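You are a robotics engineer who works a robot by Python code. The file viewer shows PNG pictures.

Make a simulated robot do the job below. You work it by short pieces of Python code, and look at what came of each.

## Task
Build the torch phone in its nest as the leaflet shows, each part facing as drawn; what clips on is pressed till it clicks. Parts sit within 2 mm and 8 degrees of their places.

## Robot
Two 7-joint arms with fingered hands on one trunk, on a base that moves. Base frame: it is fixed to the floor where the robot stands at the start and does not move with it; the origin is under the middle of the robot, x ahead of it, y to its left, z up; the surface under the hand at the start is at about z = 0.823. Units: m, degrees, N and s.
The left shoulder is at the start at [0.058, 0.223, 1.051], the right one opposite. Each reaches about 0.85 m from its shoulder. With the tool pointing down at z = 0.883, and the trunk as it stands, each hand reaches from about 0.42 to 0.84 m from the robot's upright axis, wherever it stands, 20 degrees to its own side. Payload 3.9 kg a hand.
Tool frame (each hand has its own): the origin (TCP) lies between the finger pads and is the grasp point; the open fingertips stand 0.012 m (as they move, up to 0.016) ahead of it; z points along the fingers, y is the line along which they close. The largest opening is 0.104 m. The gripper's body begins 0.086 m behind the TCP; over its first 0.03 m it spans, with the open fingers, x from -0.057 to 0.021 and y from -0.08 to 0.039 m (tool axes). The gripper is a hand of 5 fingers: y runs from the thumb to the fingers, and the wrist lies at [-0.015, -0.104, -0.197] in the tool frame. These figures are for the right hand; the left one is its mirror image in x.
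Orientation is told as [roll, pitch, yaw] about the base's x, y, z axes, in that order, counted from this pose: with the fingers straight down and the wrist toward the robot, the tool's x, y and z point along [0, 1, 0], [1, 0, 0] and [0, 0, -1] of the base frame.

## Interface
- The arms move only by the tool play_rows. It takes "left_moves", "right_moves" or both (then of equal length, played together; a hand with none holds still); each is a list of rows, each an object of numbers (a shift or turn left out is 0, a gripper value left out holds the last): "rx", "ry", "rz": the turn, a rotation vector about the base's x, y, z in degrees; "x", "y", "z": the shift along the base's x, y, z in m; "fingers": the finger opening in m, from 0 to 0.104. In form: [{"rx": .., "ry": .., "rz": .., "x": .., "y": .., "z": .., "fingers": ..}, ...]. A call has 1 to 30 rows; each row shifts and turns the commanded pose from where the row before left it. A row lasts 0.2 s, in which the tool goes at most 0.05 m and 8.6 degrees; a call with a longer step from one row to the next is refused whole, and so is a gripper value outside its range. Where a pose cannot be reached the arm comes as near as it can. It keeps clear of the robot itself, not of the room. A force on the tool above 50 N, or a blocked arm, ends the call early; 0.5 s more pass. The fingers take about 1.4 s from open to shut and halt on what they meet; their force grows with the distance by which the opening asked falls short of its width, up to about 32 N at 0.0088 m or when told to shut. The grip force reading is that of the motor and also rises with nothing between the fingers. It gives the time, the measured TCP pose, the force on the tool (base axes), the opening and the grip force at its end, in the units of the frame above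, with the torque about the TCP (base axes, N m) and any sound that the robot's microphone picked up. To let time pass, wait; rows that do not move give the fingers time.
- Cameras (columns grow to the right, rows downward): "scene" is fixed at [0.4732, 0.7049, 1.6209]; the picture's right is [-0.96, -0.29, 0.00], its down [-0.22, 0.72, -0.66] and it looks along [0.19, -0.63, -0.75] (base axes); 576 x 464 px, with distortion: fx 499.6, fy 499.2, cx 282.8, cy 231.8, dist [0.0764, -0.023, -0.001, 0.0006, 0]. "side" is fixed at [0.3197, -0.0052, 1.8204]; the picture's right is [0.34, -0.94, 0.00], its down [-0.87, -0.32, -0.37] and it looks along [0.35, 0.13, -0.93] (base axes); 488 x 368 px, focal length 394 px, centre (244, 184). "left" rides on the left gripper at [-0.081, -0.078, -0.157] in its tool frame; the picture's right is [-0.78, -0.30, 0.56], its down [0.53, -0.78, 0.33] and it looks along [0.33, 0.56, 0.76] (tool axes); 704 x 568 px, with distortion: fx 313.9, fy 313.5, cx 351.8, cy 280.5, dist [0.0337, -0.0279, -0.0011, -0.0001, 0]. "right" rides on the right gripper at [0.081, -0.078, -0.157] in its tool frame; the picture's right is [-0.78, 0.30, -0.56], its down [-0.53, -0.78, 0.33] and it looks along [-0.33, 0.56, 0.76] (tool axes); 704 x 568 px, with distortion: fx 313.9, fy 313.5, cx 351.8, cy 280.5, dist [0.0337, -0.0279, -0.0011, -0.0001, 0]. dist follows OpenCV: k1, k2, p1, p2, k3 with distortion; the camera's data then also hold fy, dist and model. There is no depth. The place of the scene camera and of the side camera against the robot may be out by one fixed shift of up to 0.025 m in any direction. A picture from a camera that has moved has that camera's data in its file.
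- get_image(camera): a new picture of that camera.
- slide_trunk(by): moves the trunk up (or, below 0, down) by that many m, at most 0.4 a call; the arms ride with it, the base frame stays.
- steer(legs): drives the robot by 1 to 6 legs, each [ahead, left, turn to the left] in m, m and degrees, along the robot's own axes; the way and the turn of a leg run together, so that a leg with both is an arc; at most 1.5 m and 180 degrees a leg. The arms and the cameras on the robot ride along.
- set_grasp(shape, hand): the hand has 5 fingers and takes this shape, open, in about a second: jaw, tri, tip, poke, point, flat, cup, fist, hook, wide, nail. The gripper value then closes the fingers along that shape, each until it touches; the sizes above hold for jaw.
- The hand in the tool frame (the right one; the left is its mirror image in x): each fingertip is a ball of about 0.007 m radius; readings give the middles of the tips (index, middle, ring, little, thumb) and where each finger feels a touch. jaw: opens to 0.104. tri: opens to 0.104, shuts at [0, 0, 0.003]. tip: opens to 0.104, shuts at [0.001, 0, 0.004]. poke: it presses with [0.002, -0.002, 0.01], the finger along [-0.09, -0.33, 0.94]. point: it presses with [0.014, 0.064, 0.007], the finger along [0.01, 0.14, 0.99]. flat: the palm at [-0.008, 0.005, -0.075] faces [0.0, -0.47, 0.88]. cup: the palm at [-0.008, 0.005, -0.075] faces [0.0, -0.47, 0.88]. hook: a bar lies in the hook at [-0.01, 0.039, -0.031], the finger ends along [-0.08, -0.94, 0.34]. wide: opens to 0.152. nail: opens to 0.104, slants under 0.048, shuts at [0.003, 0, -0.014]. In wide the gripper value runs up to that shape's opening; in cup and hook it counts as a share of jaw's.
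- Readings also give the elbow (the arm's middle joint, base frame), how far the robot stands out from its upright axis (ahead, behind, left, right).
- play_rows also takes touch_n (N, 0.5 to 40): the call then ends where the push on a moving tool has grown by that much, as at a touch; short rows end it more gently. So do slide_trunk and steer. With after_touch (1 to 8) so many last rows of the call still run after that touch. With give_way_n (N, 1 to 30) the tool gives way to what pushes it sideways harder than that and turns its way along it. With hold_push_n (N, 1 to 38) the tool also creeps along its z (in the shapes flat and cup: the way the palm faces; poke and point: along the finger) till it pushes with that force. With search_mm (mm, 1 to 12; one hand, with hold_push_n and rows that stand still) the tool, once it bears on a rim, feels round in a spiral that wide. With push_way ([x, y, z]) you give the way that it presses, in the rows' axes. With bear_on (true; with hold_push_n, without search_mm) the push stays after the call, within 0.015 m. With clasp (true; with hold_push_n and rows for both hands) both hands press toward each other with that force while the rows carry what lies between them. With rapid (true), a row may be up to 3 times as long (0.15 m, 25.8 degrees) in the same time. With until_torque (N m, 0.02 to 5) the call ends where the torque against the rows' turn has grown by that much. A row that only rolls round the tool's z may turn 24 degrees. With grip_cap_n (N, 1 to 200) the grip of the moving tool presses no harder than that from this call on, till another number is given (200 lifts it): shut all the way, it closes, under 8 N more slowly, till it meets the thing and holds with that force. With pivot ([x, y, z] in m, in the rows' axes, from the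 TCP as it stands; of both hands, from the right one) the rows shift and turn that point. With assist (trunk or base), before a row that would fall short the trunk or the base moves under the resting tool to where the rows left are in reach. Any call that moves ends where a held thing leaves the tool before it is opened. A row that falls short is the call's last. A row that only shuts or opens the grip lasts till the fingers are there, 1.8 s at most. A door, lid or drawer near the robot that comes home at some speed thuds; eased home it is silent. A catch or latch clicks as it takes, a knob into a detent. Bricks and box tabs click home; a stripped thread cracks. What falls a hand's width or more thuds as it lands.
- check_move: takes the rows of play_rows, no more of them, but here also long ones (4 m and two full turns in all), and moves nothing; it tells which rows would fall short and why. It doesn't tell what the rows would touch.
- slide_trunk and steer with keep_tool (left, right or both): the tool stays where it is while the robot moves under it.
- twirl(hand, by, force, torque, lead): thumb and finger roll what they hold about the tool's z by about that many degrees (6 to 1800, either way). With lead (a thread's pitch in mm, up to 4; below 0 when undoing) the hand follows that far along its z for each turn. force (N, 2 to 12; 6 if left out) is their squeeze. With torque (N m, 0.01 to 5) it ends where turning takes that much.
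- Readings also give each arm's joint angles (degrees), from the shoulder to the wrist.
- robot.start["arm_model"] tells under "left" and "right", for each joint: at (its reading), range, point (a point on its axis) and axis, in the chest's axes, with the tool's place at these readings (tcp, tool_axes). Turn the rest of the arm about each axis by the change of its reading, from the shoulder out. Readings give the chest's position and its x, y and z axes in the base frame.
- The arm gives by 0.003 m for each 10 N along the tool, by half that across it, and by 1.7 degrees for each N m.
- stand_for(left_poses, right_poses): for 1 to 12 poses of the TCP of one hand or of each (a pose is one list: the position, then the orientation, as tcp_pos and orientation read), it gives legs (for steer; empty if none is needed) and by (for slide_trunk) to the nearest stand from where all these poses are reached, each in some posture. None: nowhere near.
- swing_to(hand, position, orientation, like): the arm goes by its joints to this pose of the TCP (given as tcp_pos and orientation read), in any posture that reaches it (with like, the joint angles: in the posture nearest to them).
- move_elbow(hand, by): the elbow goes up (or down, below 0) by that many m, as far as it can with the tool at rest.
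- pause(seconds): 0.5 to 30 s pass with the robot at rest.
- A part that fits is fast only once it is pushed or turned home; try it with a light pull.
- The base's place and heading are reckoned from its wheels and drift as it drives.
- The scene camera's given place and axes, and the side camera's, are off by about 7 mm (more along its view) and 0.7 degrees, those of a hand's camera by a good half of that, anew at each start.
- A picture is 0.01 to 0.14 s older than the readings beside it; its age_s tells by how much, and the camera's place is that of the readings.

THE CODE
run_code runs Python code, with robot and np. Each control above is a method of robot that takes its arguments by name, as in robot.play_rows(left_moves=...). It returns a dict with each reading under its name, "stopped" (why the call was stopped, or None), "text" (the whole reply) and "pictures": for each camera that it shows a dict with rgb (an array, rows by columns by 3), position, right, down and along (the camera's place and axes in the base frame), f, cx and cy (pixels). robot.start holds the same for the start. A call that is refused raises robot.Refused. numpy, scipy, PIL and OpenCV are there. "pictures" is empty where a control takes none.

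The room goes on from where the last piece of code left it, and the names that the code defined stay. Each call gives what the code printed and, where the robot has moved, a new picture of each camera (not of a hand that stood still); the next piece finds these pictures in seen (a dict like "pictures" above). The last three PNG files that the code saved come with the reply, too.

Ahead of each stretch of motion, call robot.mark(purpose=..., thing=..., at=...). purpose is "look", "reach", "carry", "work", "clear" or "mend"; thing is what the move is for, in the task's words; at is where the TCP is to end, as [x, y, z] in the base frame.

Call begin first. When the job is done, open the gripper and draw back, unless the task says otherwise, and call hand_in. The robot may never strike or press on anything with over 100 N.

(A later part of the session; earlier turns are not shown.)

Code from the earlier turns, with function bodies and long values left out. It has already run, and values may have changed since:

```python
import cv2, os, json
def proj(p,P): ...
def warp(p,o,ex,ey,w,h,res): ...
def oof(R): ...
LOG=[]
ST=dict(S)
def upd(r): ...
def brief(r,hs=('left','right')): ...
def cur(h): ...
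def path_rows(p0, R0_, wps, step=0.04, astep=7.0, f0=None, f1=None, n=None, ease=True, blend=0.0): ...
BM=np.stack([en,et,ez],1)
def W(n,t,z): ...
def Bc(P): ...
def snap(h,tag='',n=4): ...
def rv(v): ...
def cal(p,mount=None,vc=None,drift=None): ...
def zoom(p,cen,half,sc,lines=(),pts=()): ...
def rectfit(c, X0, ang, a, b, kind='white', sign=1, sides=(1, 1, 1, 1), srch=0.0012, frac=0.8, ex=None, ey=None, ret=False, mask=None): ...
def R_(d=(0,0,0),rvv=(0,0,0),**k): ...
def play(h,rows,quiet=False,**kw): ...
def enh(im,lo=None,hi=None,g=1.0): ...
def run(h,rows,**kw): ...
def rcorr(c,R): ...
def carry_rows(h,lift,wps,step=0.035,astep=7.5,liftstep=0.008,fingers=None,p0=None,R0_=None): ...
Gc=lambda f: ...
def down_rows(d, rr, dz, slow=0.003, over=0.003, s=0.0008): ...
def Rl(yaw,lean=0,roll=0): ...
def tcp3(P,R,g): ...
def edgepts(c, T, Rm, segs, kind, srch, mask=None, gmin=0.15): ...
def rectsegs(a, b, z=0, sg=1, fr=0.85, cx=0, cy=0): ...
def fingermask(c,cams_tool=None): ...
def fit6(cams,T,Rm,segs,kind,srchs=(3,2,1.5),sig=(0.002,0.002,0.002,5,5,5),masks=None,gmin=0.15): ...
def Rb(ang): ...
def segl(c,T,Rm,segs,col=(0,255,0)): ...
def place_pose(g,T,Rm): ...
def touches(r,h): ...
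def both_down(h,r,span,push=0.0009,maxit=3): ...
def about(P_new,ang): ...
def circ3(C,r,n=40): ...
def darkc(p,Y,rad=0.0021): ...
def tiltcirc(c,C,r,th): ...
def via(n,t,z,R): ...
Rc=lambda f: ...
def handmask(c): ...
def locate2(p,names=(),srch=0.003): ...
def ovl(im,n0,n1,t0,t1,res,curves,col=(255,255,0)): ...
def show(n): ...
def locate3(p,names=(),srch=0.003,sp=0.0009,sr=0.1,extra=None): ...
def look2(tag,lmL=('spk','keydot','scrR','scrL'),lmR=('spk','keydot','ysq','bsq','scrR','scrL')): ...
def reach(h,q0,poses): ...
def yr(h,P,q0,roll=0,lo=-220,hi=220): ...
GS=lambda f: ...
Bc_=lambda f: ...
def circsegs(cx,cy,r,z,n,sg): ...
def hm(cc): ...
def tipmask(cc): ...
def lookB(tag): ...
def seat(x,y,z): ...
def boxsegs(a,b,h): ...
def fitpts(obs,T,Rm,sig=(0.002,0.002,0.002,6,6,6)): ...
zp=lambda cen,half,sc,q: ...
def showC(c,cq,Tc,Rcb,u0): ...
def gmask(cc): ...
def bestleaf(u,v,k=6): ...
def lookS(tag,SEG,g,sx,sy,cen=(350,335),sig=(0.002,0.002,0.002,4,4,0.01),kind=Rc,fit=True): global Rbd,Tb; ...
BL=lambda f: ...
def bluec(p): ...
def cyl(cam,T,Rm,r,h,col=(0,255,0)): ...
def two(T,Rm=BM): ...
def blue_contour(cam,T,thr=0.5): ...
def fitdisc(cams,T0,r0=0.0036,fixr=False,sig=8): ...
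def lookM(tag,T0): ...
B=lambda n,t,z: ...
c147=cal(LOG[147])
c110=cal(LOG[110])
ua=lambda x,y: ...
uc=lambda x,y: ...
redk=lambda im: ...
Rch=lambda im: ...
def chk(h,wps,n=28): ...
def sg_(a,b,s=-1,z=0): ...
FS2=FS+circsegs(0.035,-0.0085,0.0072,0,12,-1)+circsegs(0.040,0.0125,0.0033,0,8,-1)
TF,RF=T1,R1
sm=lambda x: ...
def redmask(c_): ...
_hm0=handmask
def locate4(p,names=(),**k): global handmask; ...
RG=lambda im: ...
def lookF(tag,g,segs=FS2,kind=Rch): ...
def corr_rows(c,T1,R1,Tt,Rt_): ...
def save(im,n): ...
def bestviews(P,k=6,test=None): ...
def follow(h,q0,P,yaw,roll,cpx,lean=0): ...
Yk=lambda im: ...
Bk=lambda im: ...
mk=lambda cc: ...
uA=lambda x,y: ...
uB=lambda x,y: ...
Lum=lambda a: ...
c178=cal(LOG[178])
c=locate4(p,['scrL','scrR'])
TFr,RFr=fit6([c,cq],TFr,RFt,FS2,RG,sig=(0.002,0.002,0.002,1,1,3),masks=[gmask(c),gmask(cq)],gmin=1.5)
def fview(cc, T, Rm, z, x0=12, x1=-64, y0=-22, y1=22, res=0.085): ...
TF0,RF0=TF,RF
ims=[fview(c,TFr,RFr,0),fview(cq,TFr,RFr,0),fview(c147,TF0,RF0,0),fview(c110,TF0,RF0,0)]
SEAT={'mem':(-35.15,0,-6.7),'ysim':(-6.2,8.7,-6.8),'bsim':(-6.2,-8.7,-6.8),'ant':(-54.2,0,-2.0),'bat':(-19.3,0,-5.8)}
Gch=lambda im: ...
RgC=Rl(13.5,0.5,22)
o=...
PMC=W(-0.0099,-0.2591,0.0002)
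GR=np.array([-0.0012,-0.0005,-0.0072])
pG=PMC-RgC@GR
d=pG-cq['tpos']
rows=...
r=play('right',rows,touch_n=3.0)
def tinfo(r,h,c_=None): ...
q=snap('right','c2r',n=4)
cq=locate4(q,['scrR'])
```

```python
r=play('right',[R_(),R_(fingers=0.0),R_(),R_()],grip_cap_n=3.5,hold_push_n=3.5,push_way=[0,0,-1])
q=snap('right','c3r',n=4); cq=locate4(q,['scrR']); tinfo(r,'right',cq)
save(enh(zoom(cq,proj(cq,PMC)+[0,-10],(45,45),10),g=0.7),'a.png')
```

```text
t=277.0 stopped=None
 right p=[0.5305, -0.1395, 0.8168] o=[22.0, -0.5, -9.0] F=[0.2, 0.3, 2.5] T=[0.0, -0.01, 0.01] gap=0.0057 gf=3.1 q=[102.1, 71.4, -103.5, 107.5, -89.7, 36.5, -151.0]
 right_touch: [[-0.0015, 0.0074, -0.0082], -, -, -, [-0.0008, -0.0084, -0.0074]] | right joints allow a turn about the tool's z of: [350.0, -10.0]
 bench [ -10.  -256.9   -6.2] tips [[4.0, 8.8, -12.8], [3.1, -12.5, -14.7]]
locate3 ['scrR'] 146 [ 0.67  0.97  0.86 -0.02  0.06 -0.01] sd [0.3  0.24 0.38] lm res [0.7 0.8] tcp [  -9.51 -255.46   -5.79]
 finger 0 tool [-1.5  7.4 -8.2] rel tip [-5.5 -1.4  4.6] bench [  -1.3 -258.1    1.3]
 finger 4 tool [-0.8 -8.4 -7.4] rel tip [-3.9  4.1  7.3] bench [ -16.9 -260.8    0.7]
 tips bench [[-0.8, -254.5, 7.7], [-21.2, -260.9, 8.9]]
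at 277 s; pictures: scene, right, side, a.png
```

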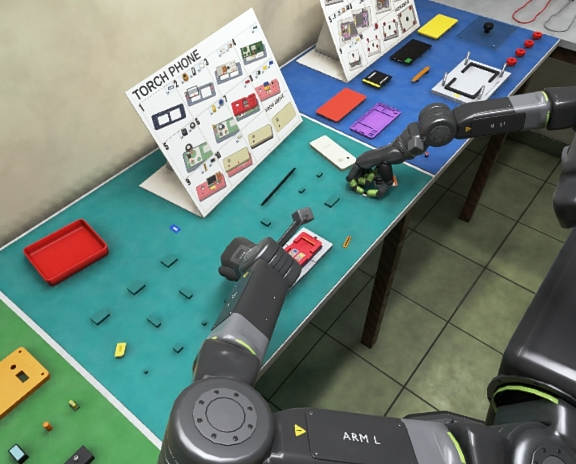

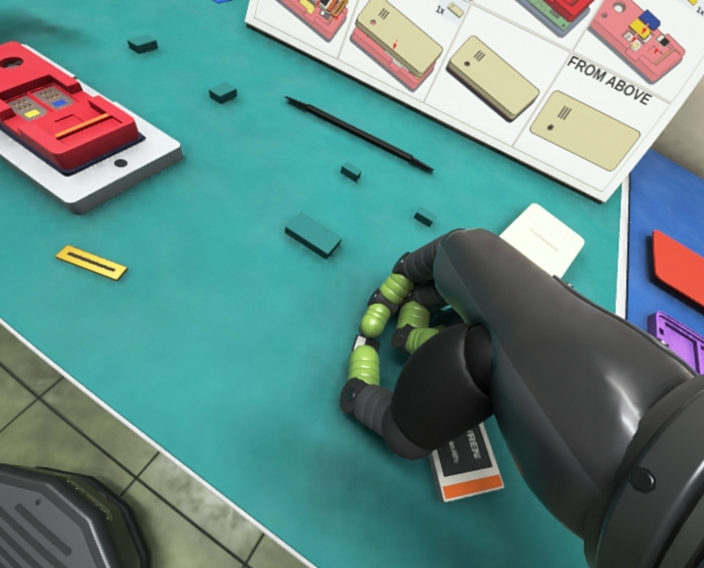

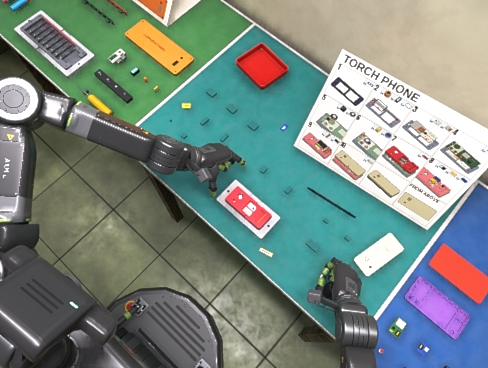

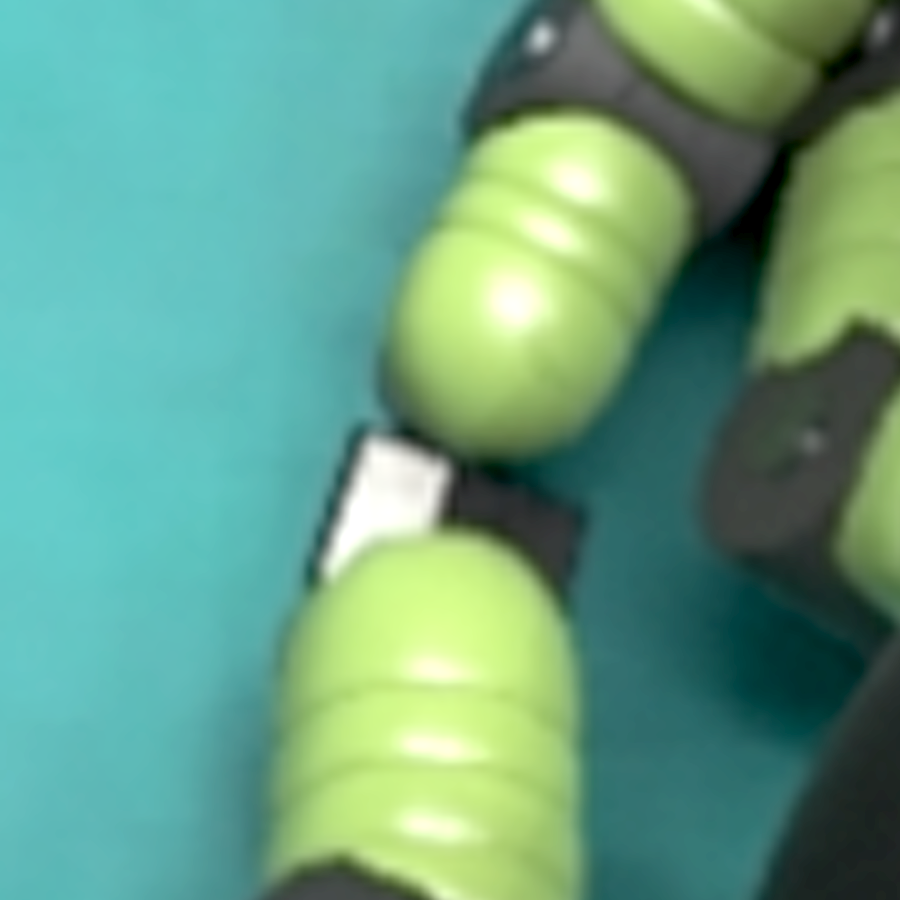

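```python
robot.mark(purpose='carry',thing='memory card',at=[float(v) for v in W(-0.003,-0.033,0.018)])
r=play('right',[R_([0,0,0.002]),R_([0,0,0.003])],grip_cap_n=2.2)
q=snap('right','c4r',n=2); cq4=locate4(q,['scrR']); tinfo(r,'right',cq4)
save(np.hstack([enh(zoom(cc,(366,338),(30,30),14),g=0.7) for cc in (cq,cq4)]),'a.png')
```

```text
t=277.9 stopped=None
 right p=[0.5306, -0.1381, 0.8193] o=[22.0, -0.5, -9.0] F=[-0.4, 0.3, 0.4] T=[0.0, -0.02, 0.01] gap=0.0052 gf=1.9 q=[102.5, 71.4, -103.2, 107.7, -89.6, 37.1, -150.7]
 right_touch: [[-0.0008, 0.0035, -0.0076], -, -, -, [-0.0007, -0.0069, -0.0081]] | right joints allow a turn about the tool's z of: [350.0, -10.0]
 bench [ -10.4 -255.5   -3.7] tips [[4.0, 8.8, -12.8], [3.1, -12.5, -14.7]]
locate3 ['scrR'] 149 [ 0.87  0.72  1.3  -0.01  0.05 -0.02] sd [0.3  0.23 0.38] lm res [0.7 0.7] tcp [  -9.56 -254.65   -2.24]
 finger 0 tool [-0.8  3.5 -7.6] rel tip [-4.8 -5.3  5.2] bench [  -5.4 -257.3    4.5]
 finger 4 tool [-0.7 -6.9 -8.1] rel tip [-3.8  5.6  6.6] bench [ -15.5 -259.8    5. ]
 tips bench [[-0.9, -253.7, 11.2], [-21.2, -260.1, 12.4]]
at 278 s; pictures: scene, right, side, a.png
```

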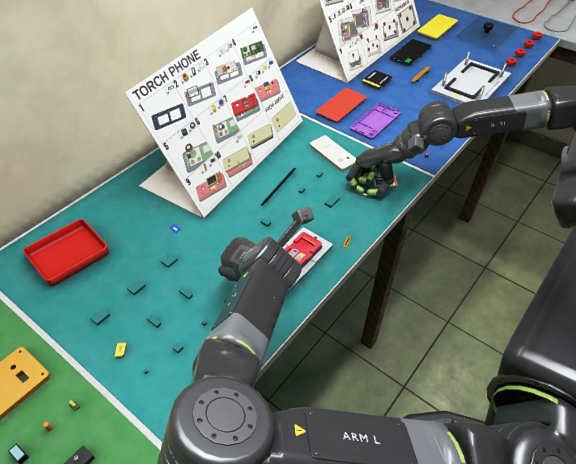

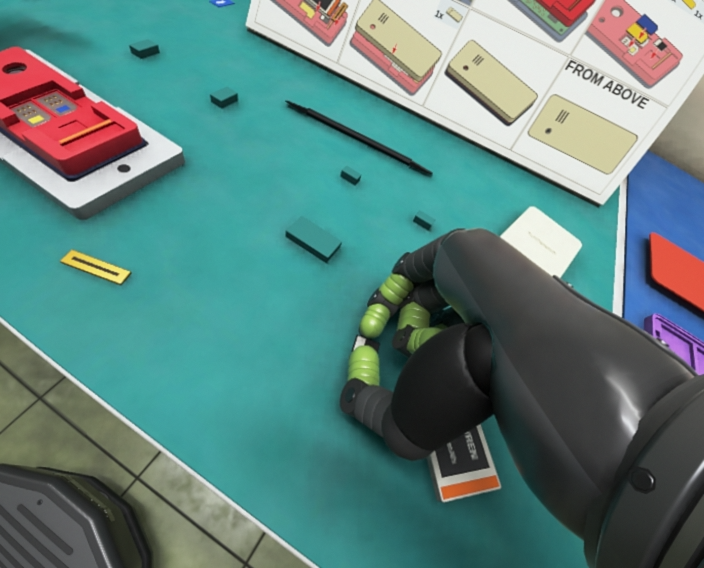

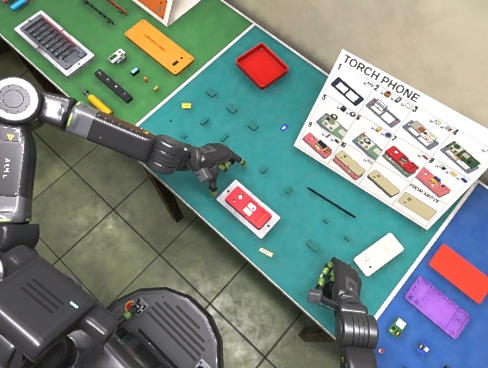

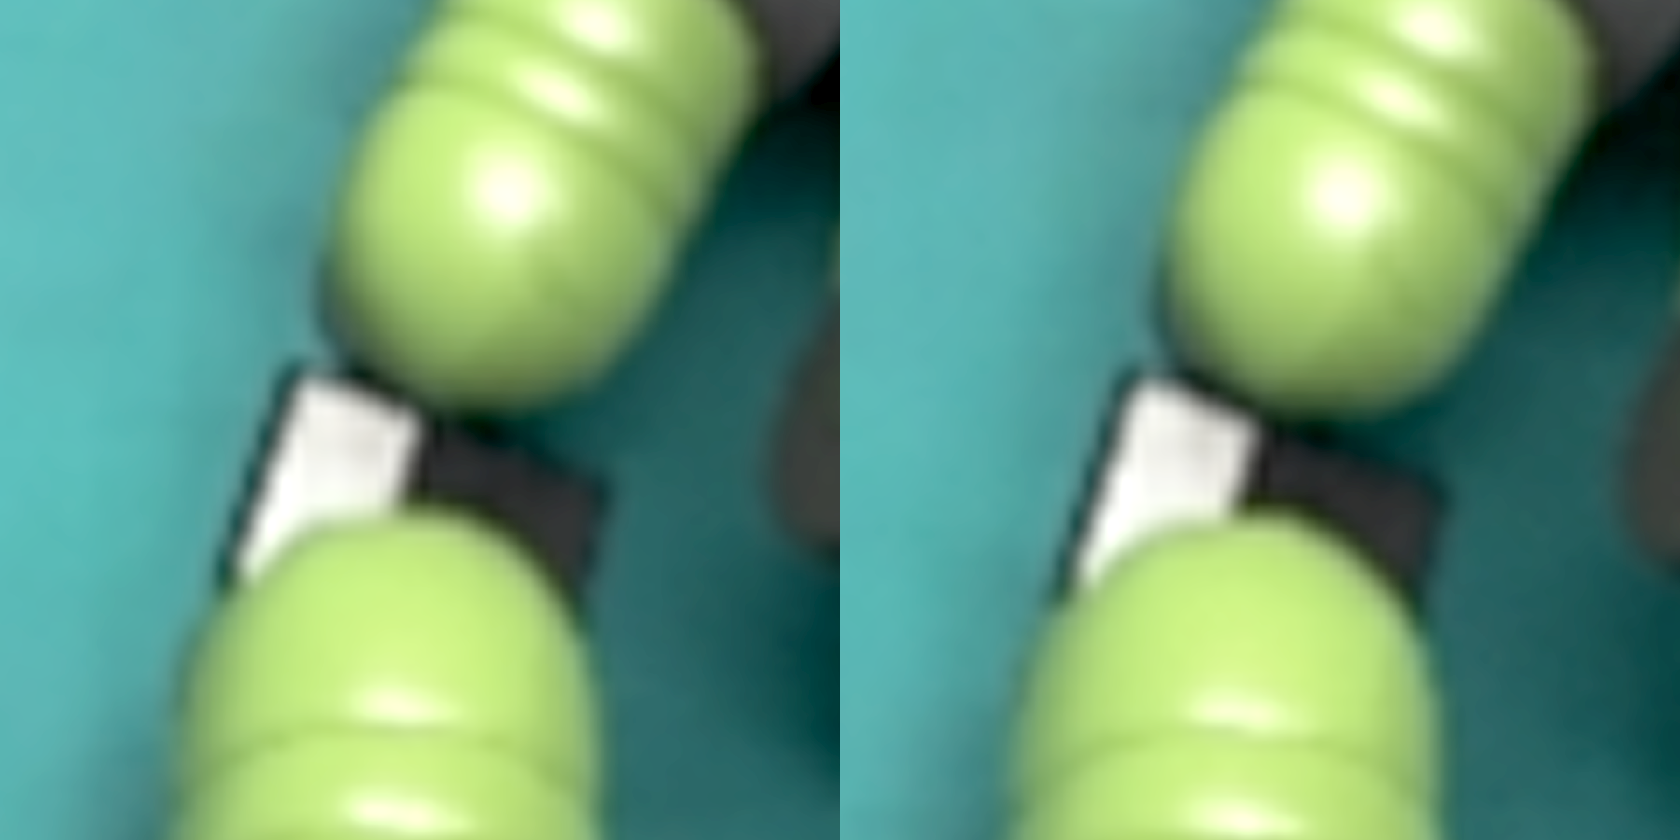

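```python
r=upd(robot.pause(seconds=2.5)); brief(r,('right',))
q=snap('right','c5r',n=3); cq5=locate4(q,['scrR']); tinfo(r,'right',cq5)
def shiftof(a,b,box):
    x0,y0,x1,y1=box; A_=a['rgb'][y0:y1,x0:x1].astype(np.float32).mean(-1); B_=b['rgb'][y0:y1,x0:x1].astype(np.float32).mean(-1)
    Wm=np.eye(2,3,dtype=np.float32); _,Wm=cv2.findTransformECC(A_,B_,Wm,cv2.MOTION_TRANSLATION,(3,100,1e-5),None,1); return Wm[:,2].round(2)
print(shiftof(cq,cq4,(351,333,364,345)),shiftof(cq4,cq5,(351,333,364,345)),shiftof(cq,cq4,(372,337,384,350)),shiftof(cq4,cq5,(372,337,384,350)))
save(np.hstack([enh(zoom(cc,(366,338),(30,30),14),g=0.7) for cc in (cq4,cq5)]),'a.png')
```

```text
t=280.4 stopped=None
 right p=[0.5305, -0.1381, 0.8192] o=[22.0, -0.5, -9.0] F=[0.4, -0.1, -1.0] T=[-0.01, 0.02, 0.01] gap=0.0049 gf=2.3 q=[102.5, 71.4, -103.2, 107.7, -89.6, 37.1, -150.7]
 right_touch: [[-0.0013, 0.0028, -0.0075], -, -, -, [-0.0006, -0.0079, -0.0066]]
locate3 ['scrR'] 150 [ 0.93  0.72  1.31 -0.01  0.05 -0.02] sd [0.3  0.23 0.38] lm res [0.7 0.7] tcp [  -9.56 -254.67   -2.34]
 finger 0 tool [-1.3  2.8 -7.5] rel tip [-5.1 -4.7  5.9] bench [  -6.  -257.9    4.2]
 finger 4 tool [-0.6 -7.9 -6.6] rel tip [-3.3  4.5  7.4] bench [ -16.6 -259.5    3.5]
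 tips bench [[-2.0, -254.4, 11.6], [-21.1, -260.2, 11.5]]
Traceback (most recent call last):
  File "code222", line 6, in <module>
    print(shiftof(cq,cq4,(351,333,364,345)),shiftof(cq4,cq5,(351,333,364,345)),shiftof(cq,cq4,(372,337,384,350)),shiftof(cq4,cq5,(372,337,384,350)))
                                                                                                                 ~~~~~~~^^^^^^^^^^^^^^^^^^^^^^^^^^^
  File "code222", line 5, in shiftof
    Wm=np.eye(2,3,dtype=np.float32); _,Wm=cv2.findTransformECC(A_,B_,Wm,cv2.MOTION_TRANSLATION,(3,100,1e-5),None,1); return Wm[:,2].round(2)
                                          ~~~~~~~~~~~~~~~~~~~~^^^^^^^^^^^^^^^^^^^^^^^^^^^^^^^^^^^^^^^^^^^^^^^^^^^^^
cv2.error: OpenCV(4.12.0) /io/opencv/modules/video/src/ecc.cpp:574: error: (-7:Iterations do not converge) NaN encountered. in function 'findTransformECC'
at 280 s; pictures: scene, side
```

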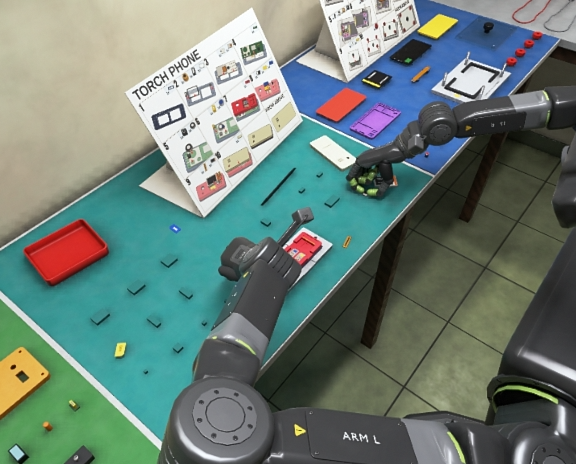

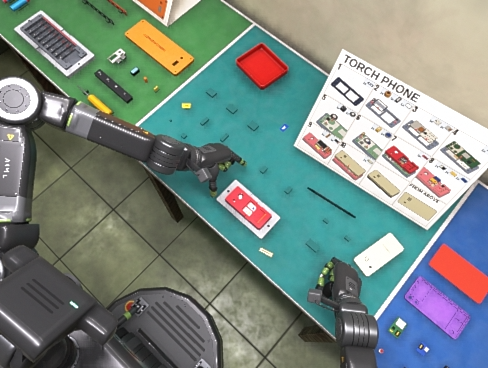

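```python
Tc0=W(-0.0099,-0.2591,0.0011); Rc0=Rb(103.4)
gC=(cq['tR'].T@(Tc0-cq['tpos']),cq['tR'].T@Rc0)
CS=rectsegs(0.0075,0.0055,0,-1,1.0)
save(np.hstack([enh(zoom(cc,(366,338),(30,30),14,segl(cc,cc['tpos']+cc['tR']@gC[0],cc['tR']@gC[1],CS)),g=0.7) for cc in (cq4,cq5)]),'a.png')
```

```text
at 280 s; pictures: a.png
```

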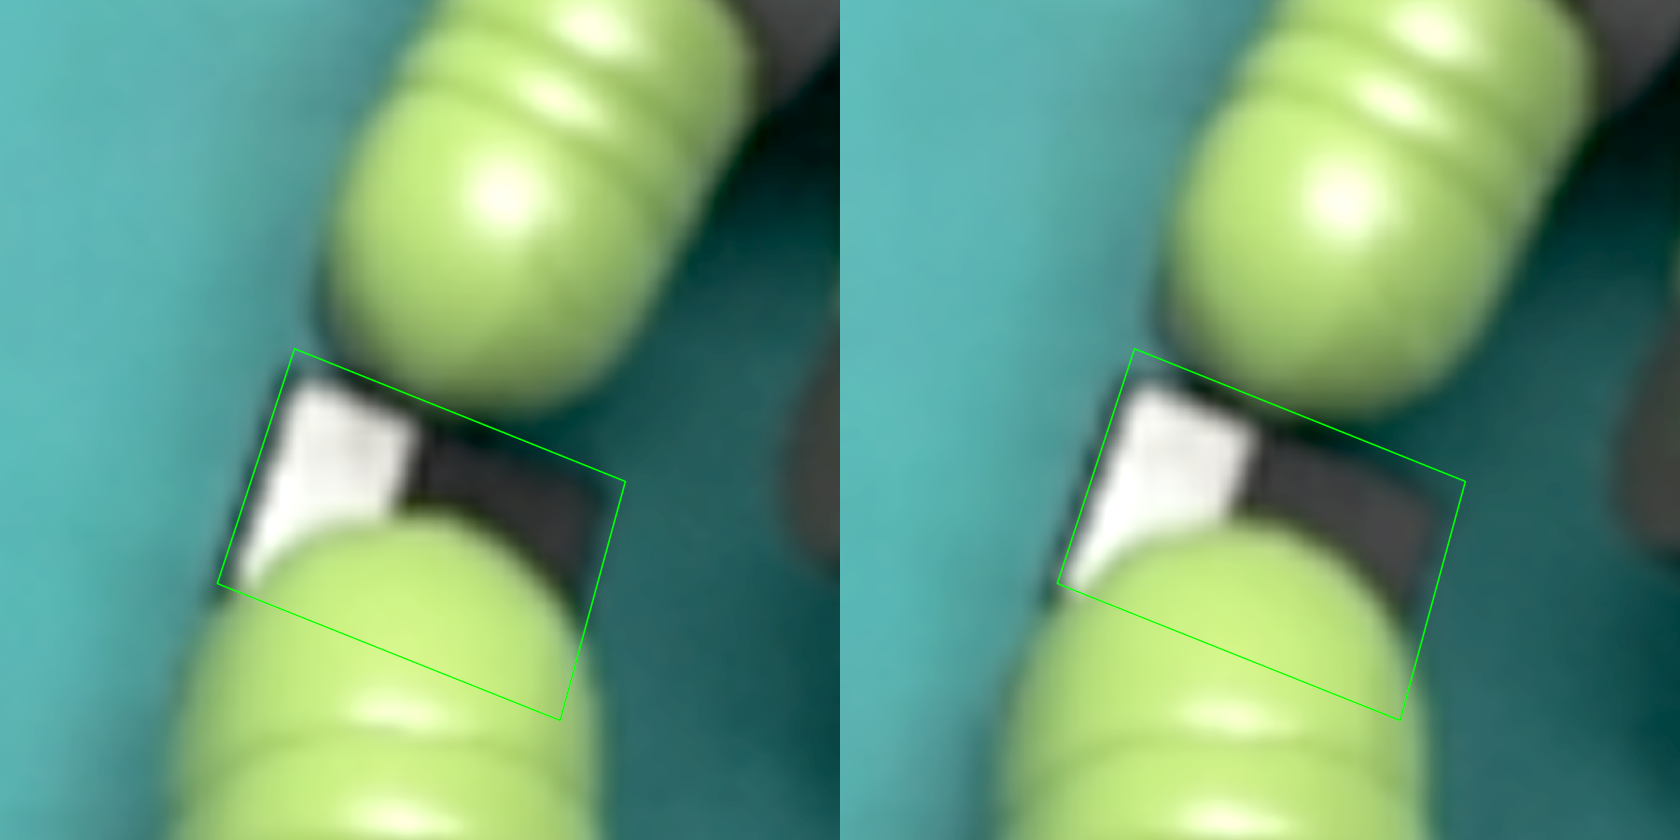

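```python
Lk=lambda im: im[...,0]
o=rectfit(c178,W(-0.0108,-0.2555,0.0011),103.4,0.0026,0.0047,kind=Lk,srch=0.0008,frac=0.7); print(o, Rc0.T@(o['C']-Tc0)*1000)
wx=(Rc0.T@(o['C']-Tc0))[0]; wa,wb=o['size']/2000
WS=rectsegs(wa,wb,0,1,0.8,cx=wx)
def cardk(im):
    # white patch high, mat middle, black low
    return im[...,1]
CS2=WS+[(np.array([-0.0074,0.0045,0]),np.array([-0.0074,-0.0045,0]),1),(np.array([-0.0066,-0.0054,0]),np.array([-0.001,-0.0054,0]),1),(np.array([-0.001,0.0054,0]),np.array([-0.0066,0.0054,0]),1)]
def gmask2(c_,k=3):
    f=c_['rgb'].astype(int); m=((f[...,1]-f[...,2])>22)&((f[...,0]-f[...,2])>5); return cv2.dilate(m.astype(np.uint8),np.ones((k,k),np.uint8))>0
out=[]
for tg in ('c2r','c3r','c4r','c5r'):
    cc=cal([x for x in LOG if x['tag']==tg][-1]); Tn=cc['tpos']+cc['tR']@gC[0]; Rn=cc['tR']@gC[1]
    T_,R__=fit6([cc],Tn,Rn,CS2,cardk,srchs=(2.5,1.5,1.2),sig=(0.001,0.001,0.0006,15,15,6),masks=[gmask2(cc)],gmin=0.25)
    print(tg,'in hand',(BM.T@(T_-Tn)*1000).round(2))
    out.append(enh(zoom(cc,(366,341),(20,20),11,segl(cc,T_,R__,CS2)),g=0.7))
save(np.hstack(out),'a.png')
```

```text
{'C': array([ 0.5303, -0.1377,  0.8241]), 'b': array([ -10.83, -255.24,    1.1 ]), 'ang': 104.42, 'size': array([5.17, 9.52]), 'n': [11, 6, 11, 6], 'rms': 0.04} [3.9709 0.0144 0.    ]
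 fit [ -10.05 -258.92    1.18] rot(n,t,z) [  0.   -1.9 103.7] pts [[8, 0, 5, 4, 6, 6, 0]] med 0.05 sd [ 0.92  0.16  1.13  7.48 14.37  2.04]
c2r in hand [0.22 0.25 0.04]
 fit [ -10.11 -259.04    1.02] rot(n,t,z) [ -2.8   0.2 105.1] pts [[5, 0, 2, 4, 5, 6, 0]] med 0.09 sd [ 0.96  0.21  1.17  9.34 18.58  2.89]
c3r in hand [-0.21  0.06 -0.08]
 fit [ -10.29 -258.22    4.55] rot(n,t,z) [ -0.9   1.6 105.4] pts [[6, 0, 2, 4, 5, 6, 0]] med 0.09 sd [ 1.04  0.23  1.18  9.78 19.2   2.88]
c4r in hand [-0.35  0.07 -0.1 ]
 fit [ -10.54 -258.14    4.48] rot(n,t,z) [  0.3   6.1 103.1] pts [[6, 0, 3, 4, 6, 5, 0]] med 0.1 sd [ 1.23  0.29  1.16 11.95 25.27  3.68]
c5r in hand [-0.6   0.17 -0.07]
at 280 s; pictures: a.png
```

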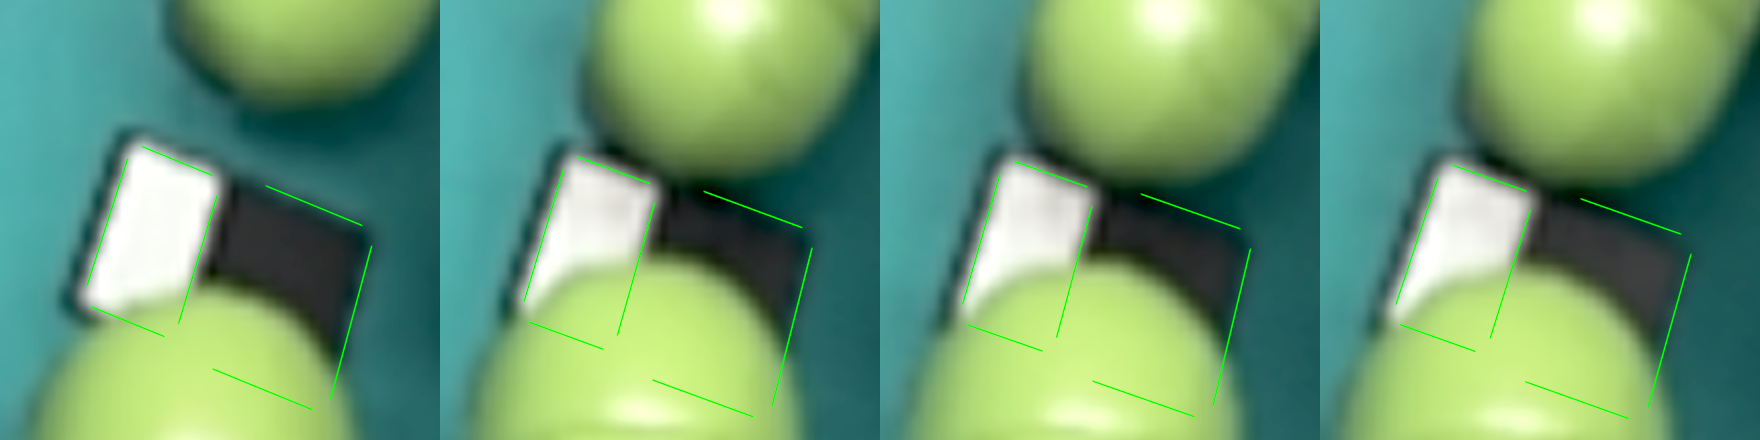

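```python
gC=(cq5['tR'].T@(T_-cq5['tpos']),cq5['tR'].T@Rb(103.2))
seatP=lambda k,z=None: TFr+RFr@(np.array(SEAT[k] if z is None else SEAT[k][:2]+(z,)))*1e-3
Rlev=Rb(89.7)
pH,RH=place_pose(gC,seatP('mem',3.4),Rlev); print(Bc(pH)*1000,oof(RH))
p0,R0_=cur('right')
wps=[(p0+B(0,25,24),R0_),(pH+B(0,-50,8),RH),(pH+B(0,-8,4),RH),(pH,RH)]
rows=[R_([0,0,0.006])]+path_rows(p0+[0,0,0.006],R0_,wps,step=0.026)
print(len(rows))
r=run('right',rows)
def look5(tag,h='right',nl=3):
    global TFr,RFr
    p=snap('left',tag,n=nl); c=locate4(p,['scrL']); q=snap('right',tag+'r',n=nl); cq=locate4(q,['scrR'])
    T,R=fit6([c,cq],TFr,RFr,FS2,RG,sig=(0.001,0.001,0.0003,0.2,0.2,1),masks=[gmask(c)|_hm0(c),gmask(cq)|_hm0(cq)],gmin=1.5)
    return c,cq,T,R
def seatsegs(k,z=-5.8):
    a,b={'mem':(7.95,6.0),'ysim':(13,7.95),'bsim':(13,7.95),'ant':(4.8,17.4),'bat':(27,17.4)}[k]
    return rectsegs(a*1e-3,b*1e-3,z*1e-3,1,1.0,cx=SEAT[k][0]*1e-3,cy=SEAT[k][1]*1e-3)
c,cq,Tf,Rf=look5('c6')
Tn=cq['tpos']+cq['tR']@gC[0]; Rn=cq['tR']@gC[1]
T_,R__=fit6([c,cq],Tn,Rn,CS2,cardk,srchs=(2.5,1.5,1.2),sig=(0.001,0.001,0.001,15,15,6),masks=[gmask2(c),gmask2(cq)],gmin=0.25)
print('rigid',Bc(Tn)*1000,'frame coords',Rf.T@(T_-Tf)*1000); tinfo(r,'right',cq)
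save(np.hstack([enh(zoom(cc,proj(cc,T_),(hw,hw),440/hw,segl(cc,T_,R__,CS)+segl(cc,Tf,Rf,seatsegs('mem'),(255,255,0))),g=0.7)[:880,:880] for cc,hw in ((c,25),(cq,32))]),'a.png')
```

```text
[ -3.1531 -32.9577  20.37  ] [ 21.9345  -0.483  -22.4921]
12
t=284.0 stopped=None
 right p=[0.6232, 0.0628, 0.8438] o=[21.7, -0.5, -22.3] F=[-0.1, 0.4, -0.1] T=[0.01, -0.02, -0.01] gap=0.0052 gf=2.2 q=[103.3, 38.2, -99.4, 114.6, -128.5, 58.6, -82.5]
 right_touch: [[-0.0007, 0.004, -0.0066], -, -, -, [-0.0005, -0.0067, -0.008]] | right joints allow a turn about the tool's z of: [300.0, -40.0]
 bench [ -1.7 -34.5  20.8] tips [[2.7, 8.9, -13.9], [2.5, -11.8, -15.5]]
locate3 ['scrL'] 259 [ 0.02  0.46 -0.61 -0.02  0.08  0.03] sd [0.08 0.07 0.2 ] lm res [-0.1 -0. ] tcp [13.74 85.53 48.99]
locate3 [] 198 [ 0.13  0.39  0.62  0.01  0.03 -0.  ] sd [0.11 0.11 0.23] lm res [] tcp [ -2.32 -34.17  21.54]
 fit [-4.67 -1.   23.7 ] rot(n,t,z) [ 0.3  0.1 89.7] pts [[42, 73, 7, 28, 4, 63, 2, 2, 2, 2, 2, 2, 2, 2, 2, 2, 2, 2, 2, 2, 2, 2, 2, 2, 2, 2], [44, 80, 3, 0, 2, 68, 2, 2, 2, 3, 3, 2, 2, 2, 2, 3, 3, 2, 2, 2, 2, 2, 2, 2, 2, 2]] med 0.06 sd [0.04 0.05 0.08 0.11 0.14 0.07]
 fit [ -3.91 -37.36  28.76] rot(n,t,z) [ 1.4 -0.4 91.3] pts [[8, 2, 5, 4, 0, 1, 0], [7, 0, 2, 4, 3, 1, 0]] med 0.09 sd [0.27 0.18 0.53 3.86 4.5  2.24]
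rigid [ -4.0846 -37.2949  28.3748] frame coords [-36.3595  -0.9106   4.9816]
 finger 0 tool [-0.7  4.  -6.6] rel tip [-3.4 -4.9  7.3] bench [  1.6 -37.3  27.4]
 finger 4 tool [-0.5 -6.7 -8. ] rel tip [-3.   5.1  7.5] bench [ -9.1 -37.6  28.7]
 tips bench [[6.5, -36.8, 35.5], [-14.2, -37.6, 36.8]]
at 284 s; pictures: scene, right, side, a.png
```

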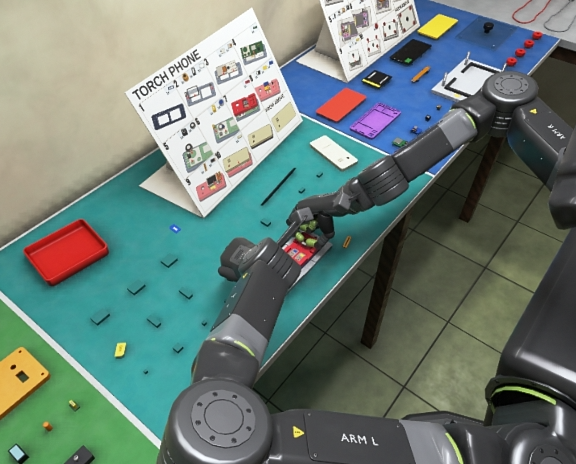

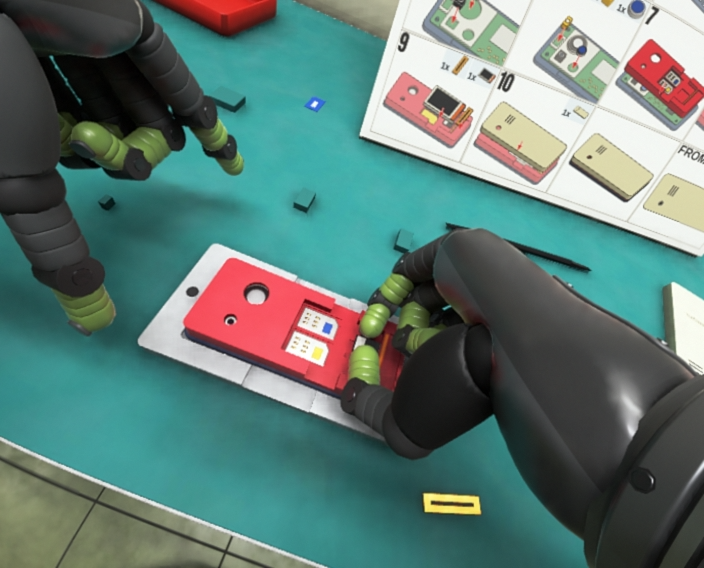

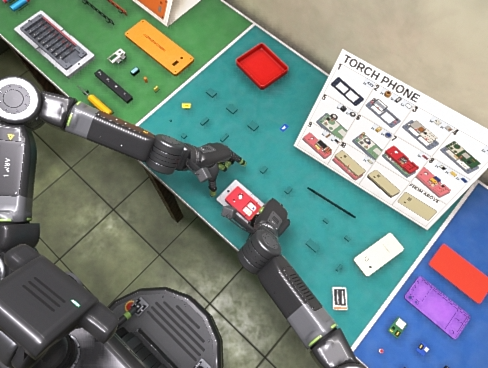

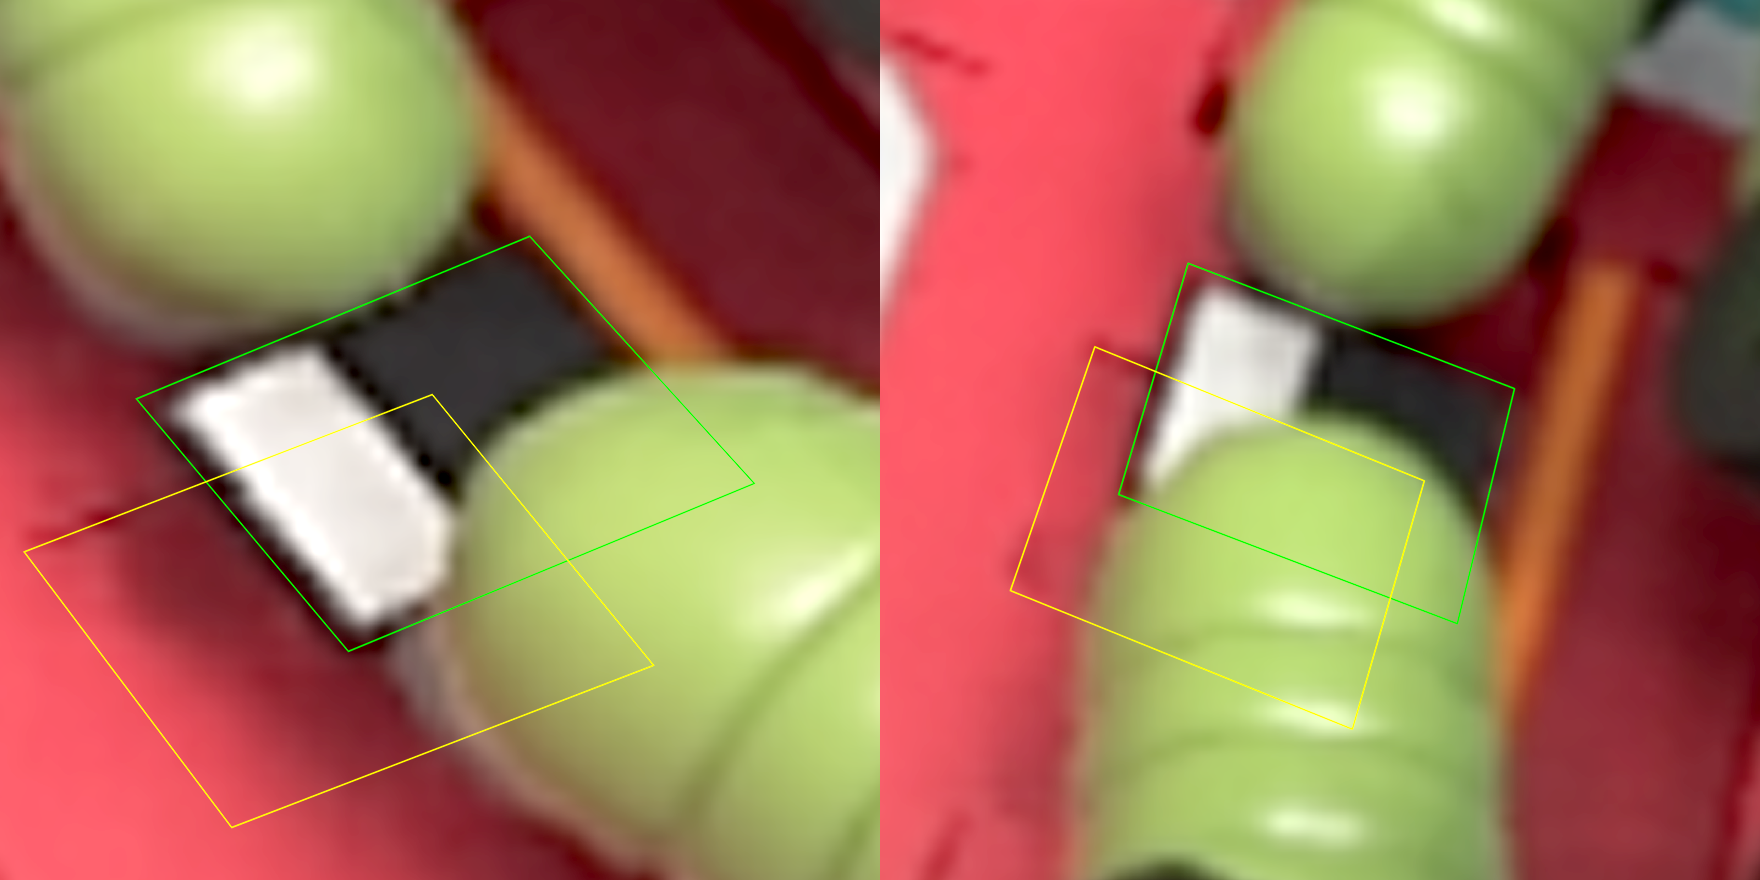

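```python
def corr2(cc,T_,yaw_err,Tt):
    dR=rv([0,0,np.radians(-yaw_err)]); return Tt+dR@(cc['tpos']-T_)-cc['tpos'],np.array([0,0,-yaw_err])
def cardlook(tag,cc_i=1):
    global gC
    c,cq,Tf,Rf=look5(tag); cc=(c,cq)[cc_i]
    Tn=cc['tpos']+cc['tR']@gC[0]; Rn=cc['tR']@gC[1]
    T_,R__=fit6([c,cq],Tn,Rn,CS2,cardk,srchs=(2.5,1.5,1.2),sig=(0.001,0.001,0.001,15,15,6),masks=[gmask2(c),gmask2(cq)],gmin=0.25)
    print('rigid',(Rf.T@(Tn-Tf)*1000).round(2),'fit',(Rf.T@(T_-Tf)*1000).round(2))
    save(np.hstack([enh(zoom(x,proj(x,T_),(hw,hw),440/hw,segl(x,T_,R__,CS)+segl(x,Tf,Rf,seatsegs('mem'),(255,255,0))),g=0.7)[:880,:880] for x,hw in ((c,25),(cq,32))]),'a.png')
    return c,cq,Tf,Rf,T_,R__
gC=(cq['tR'].T@(T_-cq['tpos']),cq['tR'].T@R__)
d,rr=corr2(cq,T_,1.2,Tf+Rf@np.array([-35.15,0,0.9])*1e-3); print(BM.T@d*1000)
r=play('right',[R_([d[0]*0.6,d[1]*0.6,d[2]*0.3],rr*0.6),R_([d[0]*0.4,d[1]*0.4,d[2]*0.3],rr*0.4),R_([0,0,d[2]*0.2]),R_([0,0,d[2]*0.2])],touch_n=2.0)
c,cq,Tf,Rf,T_,R__=cardlook('c7')
```

```text
[-0.8596  1.1713 -4.0794]
t=285.3 stopped=None
 right p=[0.6219, 0.0654, 0.8395] o=[21.6, -0.4, -23.4] F=[0.3, -0.4, 0.8] T=[-0.02, 0.02, 0.0] gap=0.0052 gf=2.4 q=[102.7, 37.7, -99.5, 114.9, -129.8, 59.5, -80.6]
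 right_touch: [[-0.0013, 0.0045, -0.007], -, -, -, [-0.0019, -0.0069, -0.0067]] | right joints allow a turn about the tool's z of: [300.0, -40.0]
 bench [ -3.9 -32.6  16.5] tips [[2.7, 8.9, -13.9], [2.9, -12.9, -15.4]]
locate3 ['scrL'] 247 [-0.02  0.46 -0.59 -0.01  0.11  0.09] sd [0.09 0.07 0.2 ] lm res [-0.2 -0.1] tcp [13.71 85.51 49.02]
locate3 [] 201 [ 0.4  -0.2   0.78 -0.02  0.03  0.05] sd [0.12 0.1  0.23] lm res [] tcp [ -3.84 -32.77  17.39]
 fit [-4.65 -0.99 23.72] rot(n,t,z) [ 0.3  0.1 89.7] pts [[42, 73, 1, 21, 2, 63, 2, 2, 2, 2, 2, 2, 2, 2, 2, 2, 2, 2, 2, 2, 2, 2, 2, 2, 2, 2], [45, 82, 0, 0, 0, 69, 2, 2, 3, 3, 3, 2, 2, 2, 2, 3, 3, 2, 2, 2, 2, 2, 2, 2, 2, 2]] med 0.06 sd [0.05 0.04 0.08 0.12 0.14 0.08]
 fit [ -5.33 -35.58  24.65] rot(n,t,z) [ 2.   1.1 86.5] pts [[8, 2, 5, 4, 2, 4, 0], [6, 0, 3, 4, 4, 1, 0]] med 0.08 sd [0.23 0.17 0.58 3.52 4.68 1.4 ]
rigid [-34.93   0.66   0.81] fit [-34.6    0.52   0.85]
at 285 s; pictures: scene, right, side, a.png
```

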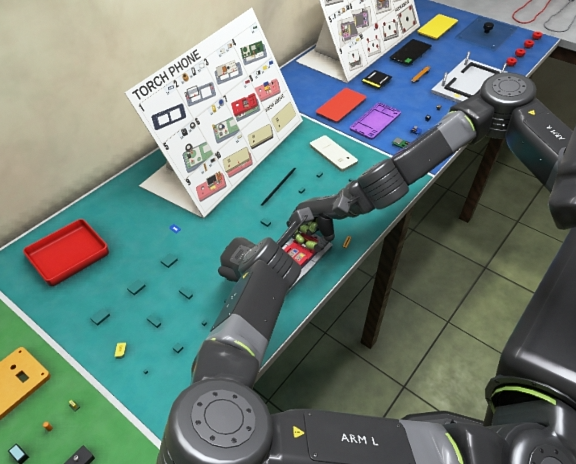

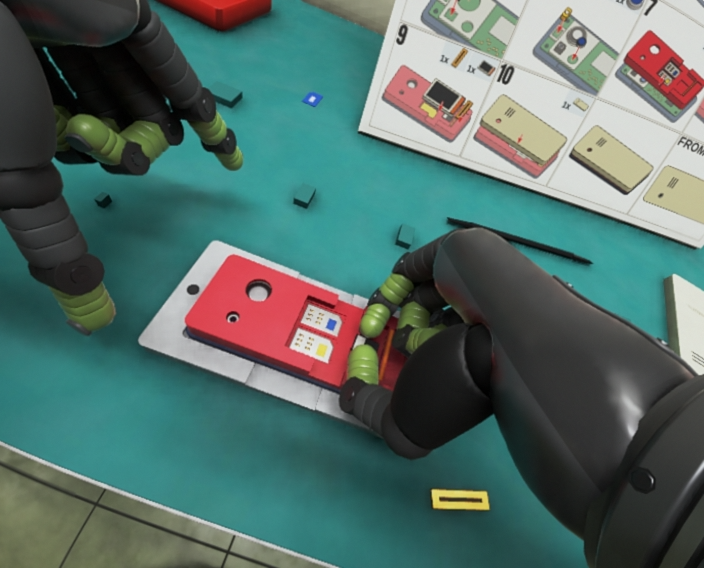

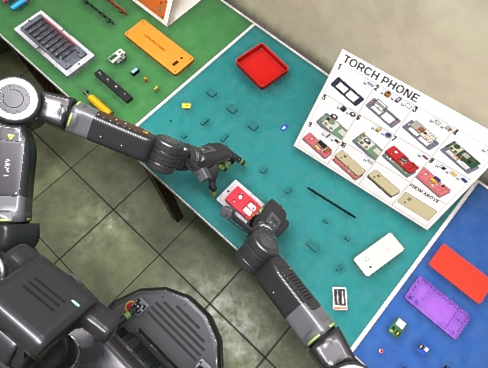

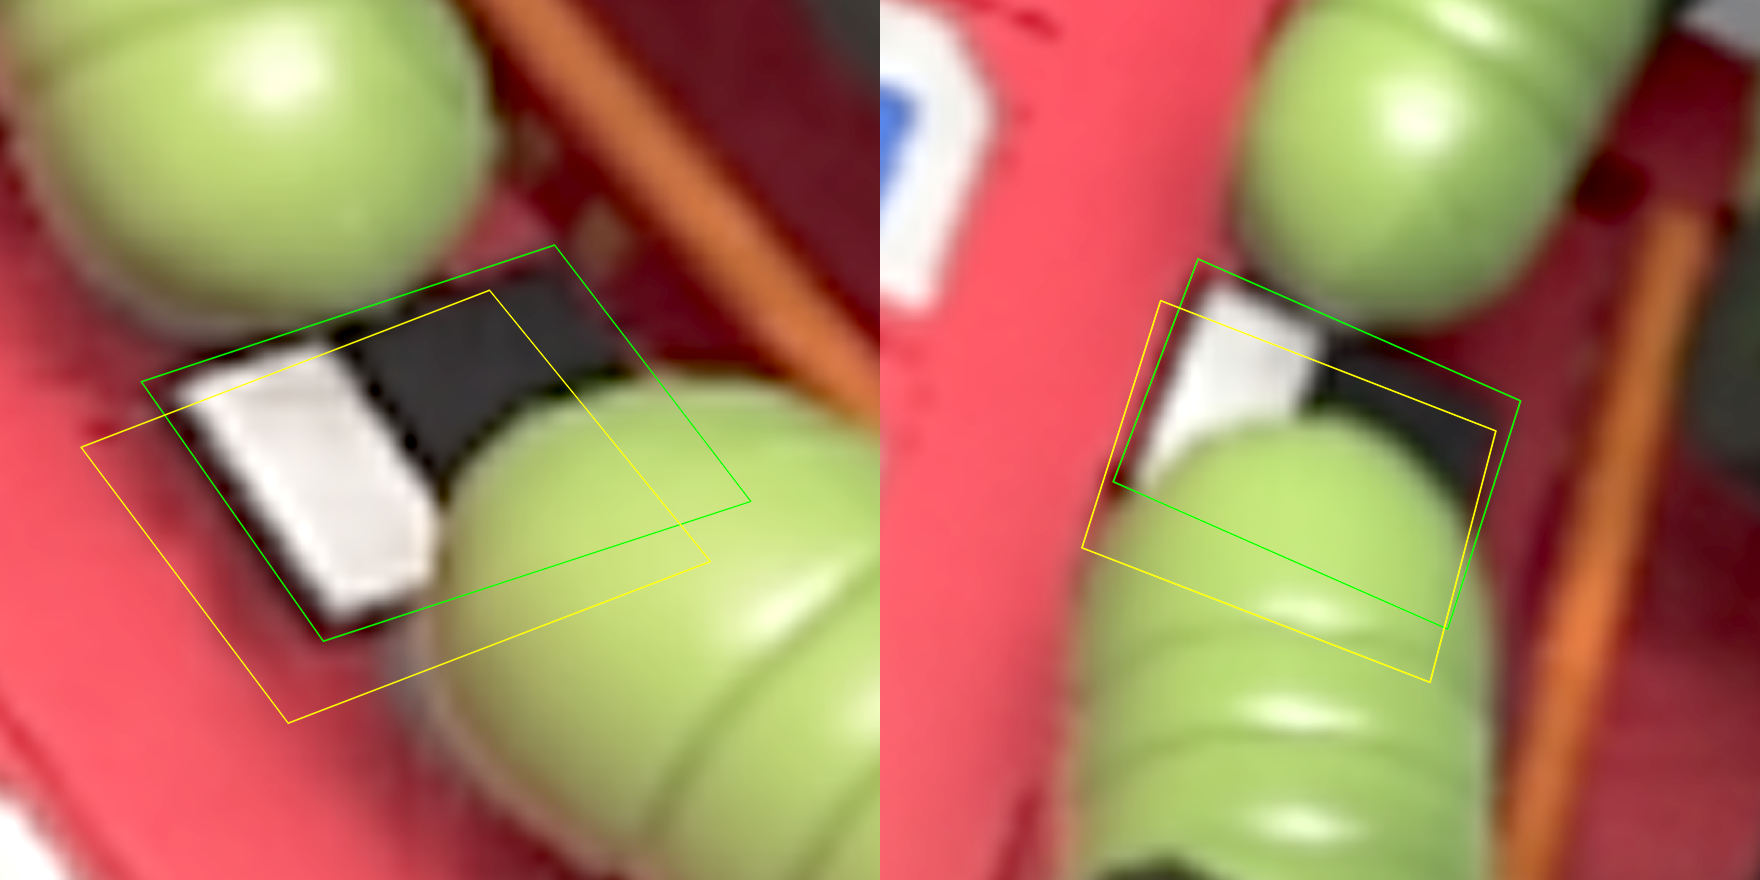

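```python
gC=(cq['tR'].T@(T_-cq['tpos']),cq['tR'].T@R__)
d,rr=corr2(cq,T_,-3.2,Tf+Rf@np.array([-35.0,0.1,0.3])*1e-3); print(BM.T@d*1000)
r=play('right',[R_(d,rr)],touch_n=2.0)
c,cq,Tf,Rf,T_,R__=cardlook('c8')
```

```text
[ 0.2512 -0.3262 -0.5533]
t=286.1 stopped=None
 right p=[0.6222, 0.0639, 0.8394] o=[21.9, -0.6, -20.3] F=[0.7, 0.3, 0.4] T=[-0.01, -0.02, 0.0] gap=0.0056 gf=2.3 q=[102.6, 38.6, -99.7, 114.2, -128.5, 56.4, -84.6]
 right_touch: [[-0.0011, 0.0067, -0.0087], -, -, -, [-0.0011, -0.0067, -0.0071]] | right joints allow a turn about the tool's z of: [300.0, -40.0]
 bench [ -3.1 -33.9  16.4] tips [[2.7, 8.9, -13.9], [2.9, -12.9, -15.4]]
locate3 ['scrL'] 249 [-0.05  0.41 -0.52 -0.03  0.09  0.02] sd [0.08 0.07 0.2 ] lm res [-0.1 -0. ] tcp [13.69 85.51 49.09]
locate3 [] 199 [ 0.98  0.57  0.94  0.03  0.01 -0.04] sd [0.12 0.1  0.23] lm res [] tcp [ -2.68 -33.29  17.15]
 fit [-4.66 -1.02 23.76] rot(n,t,z) [ 0.3  0.1 89.7] pts [[42, 73, 3, 26, 2, 63, 2, 2, 2, 2, 2, 2, 2, 2, 2, 2, 2, 2, 2, 2, 2, 2, 2, 2, 2, 2], [44, 81, 1, 0, 1, 68, 2, 2, 2, 3, 3, 2, 2, 2, 2, 3, 3, 2, 2, 2, 2, 2, 2, 2, 2, 2]] med 0.06 sd [0.04 0.05 0.08 0.11 0.14 0.07]
 fit [ -4.27 -36.17  24.54] rot(n,t,z) [ 1.8  2.  88.8] pts [[8, 2, 6, 4, 2, 3, 0], [6, 0, 2, 4, 4, 1, 0]] med 0.1 sd [0.24 0.17 0.6  3.87 4.22 1.62]
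rigid [-35.19  -0.79   0.58] fit [-35.15  -0.56   0.72]
at 286 s; pictures: scene, right, side, a.png
```

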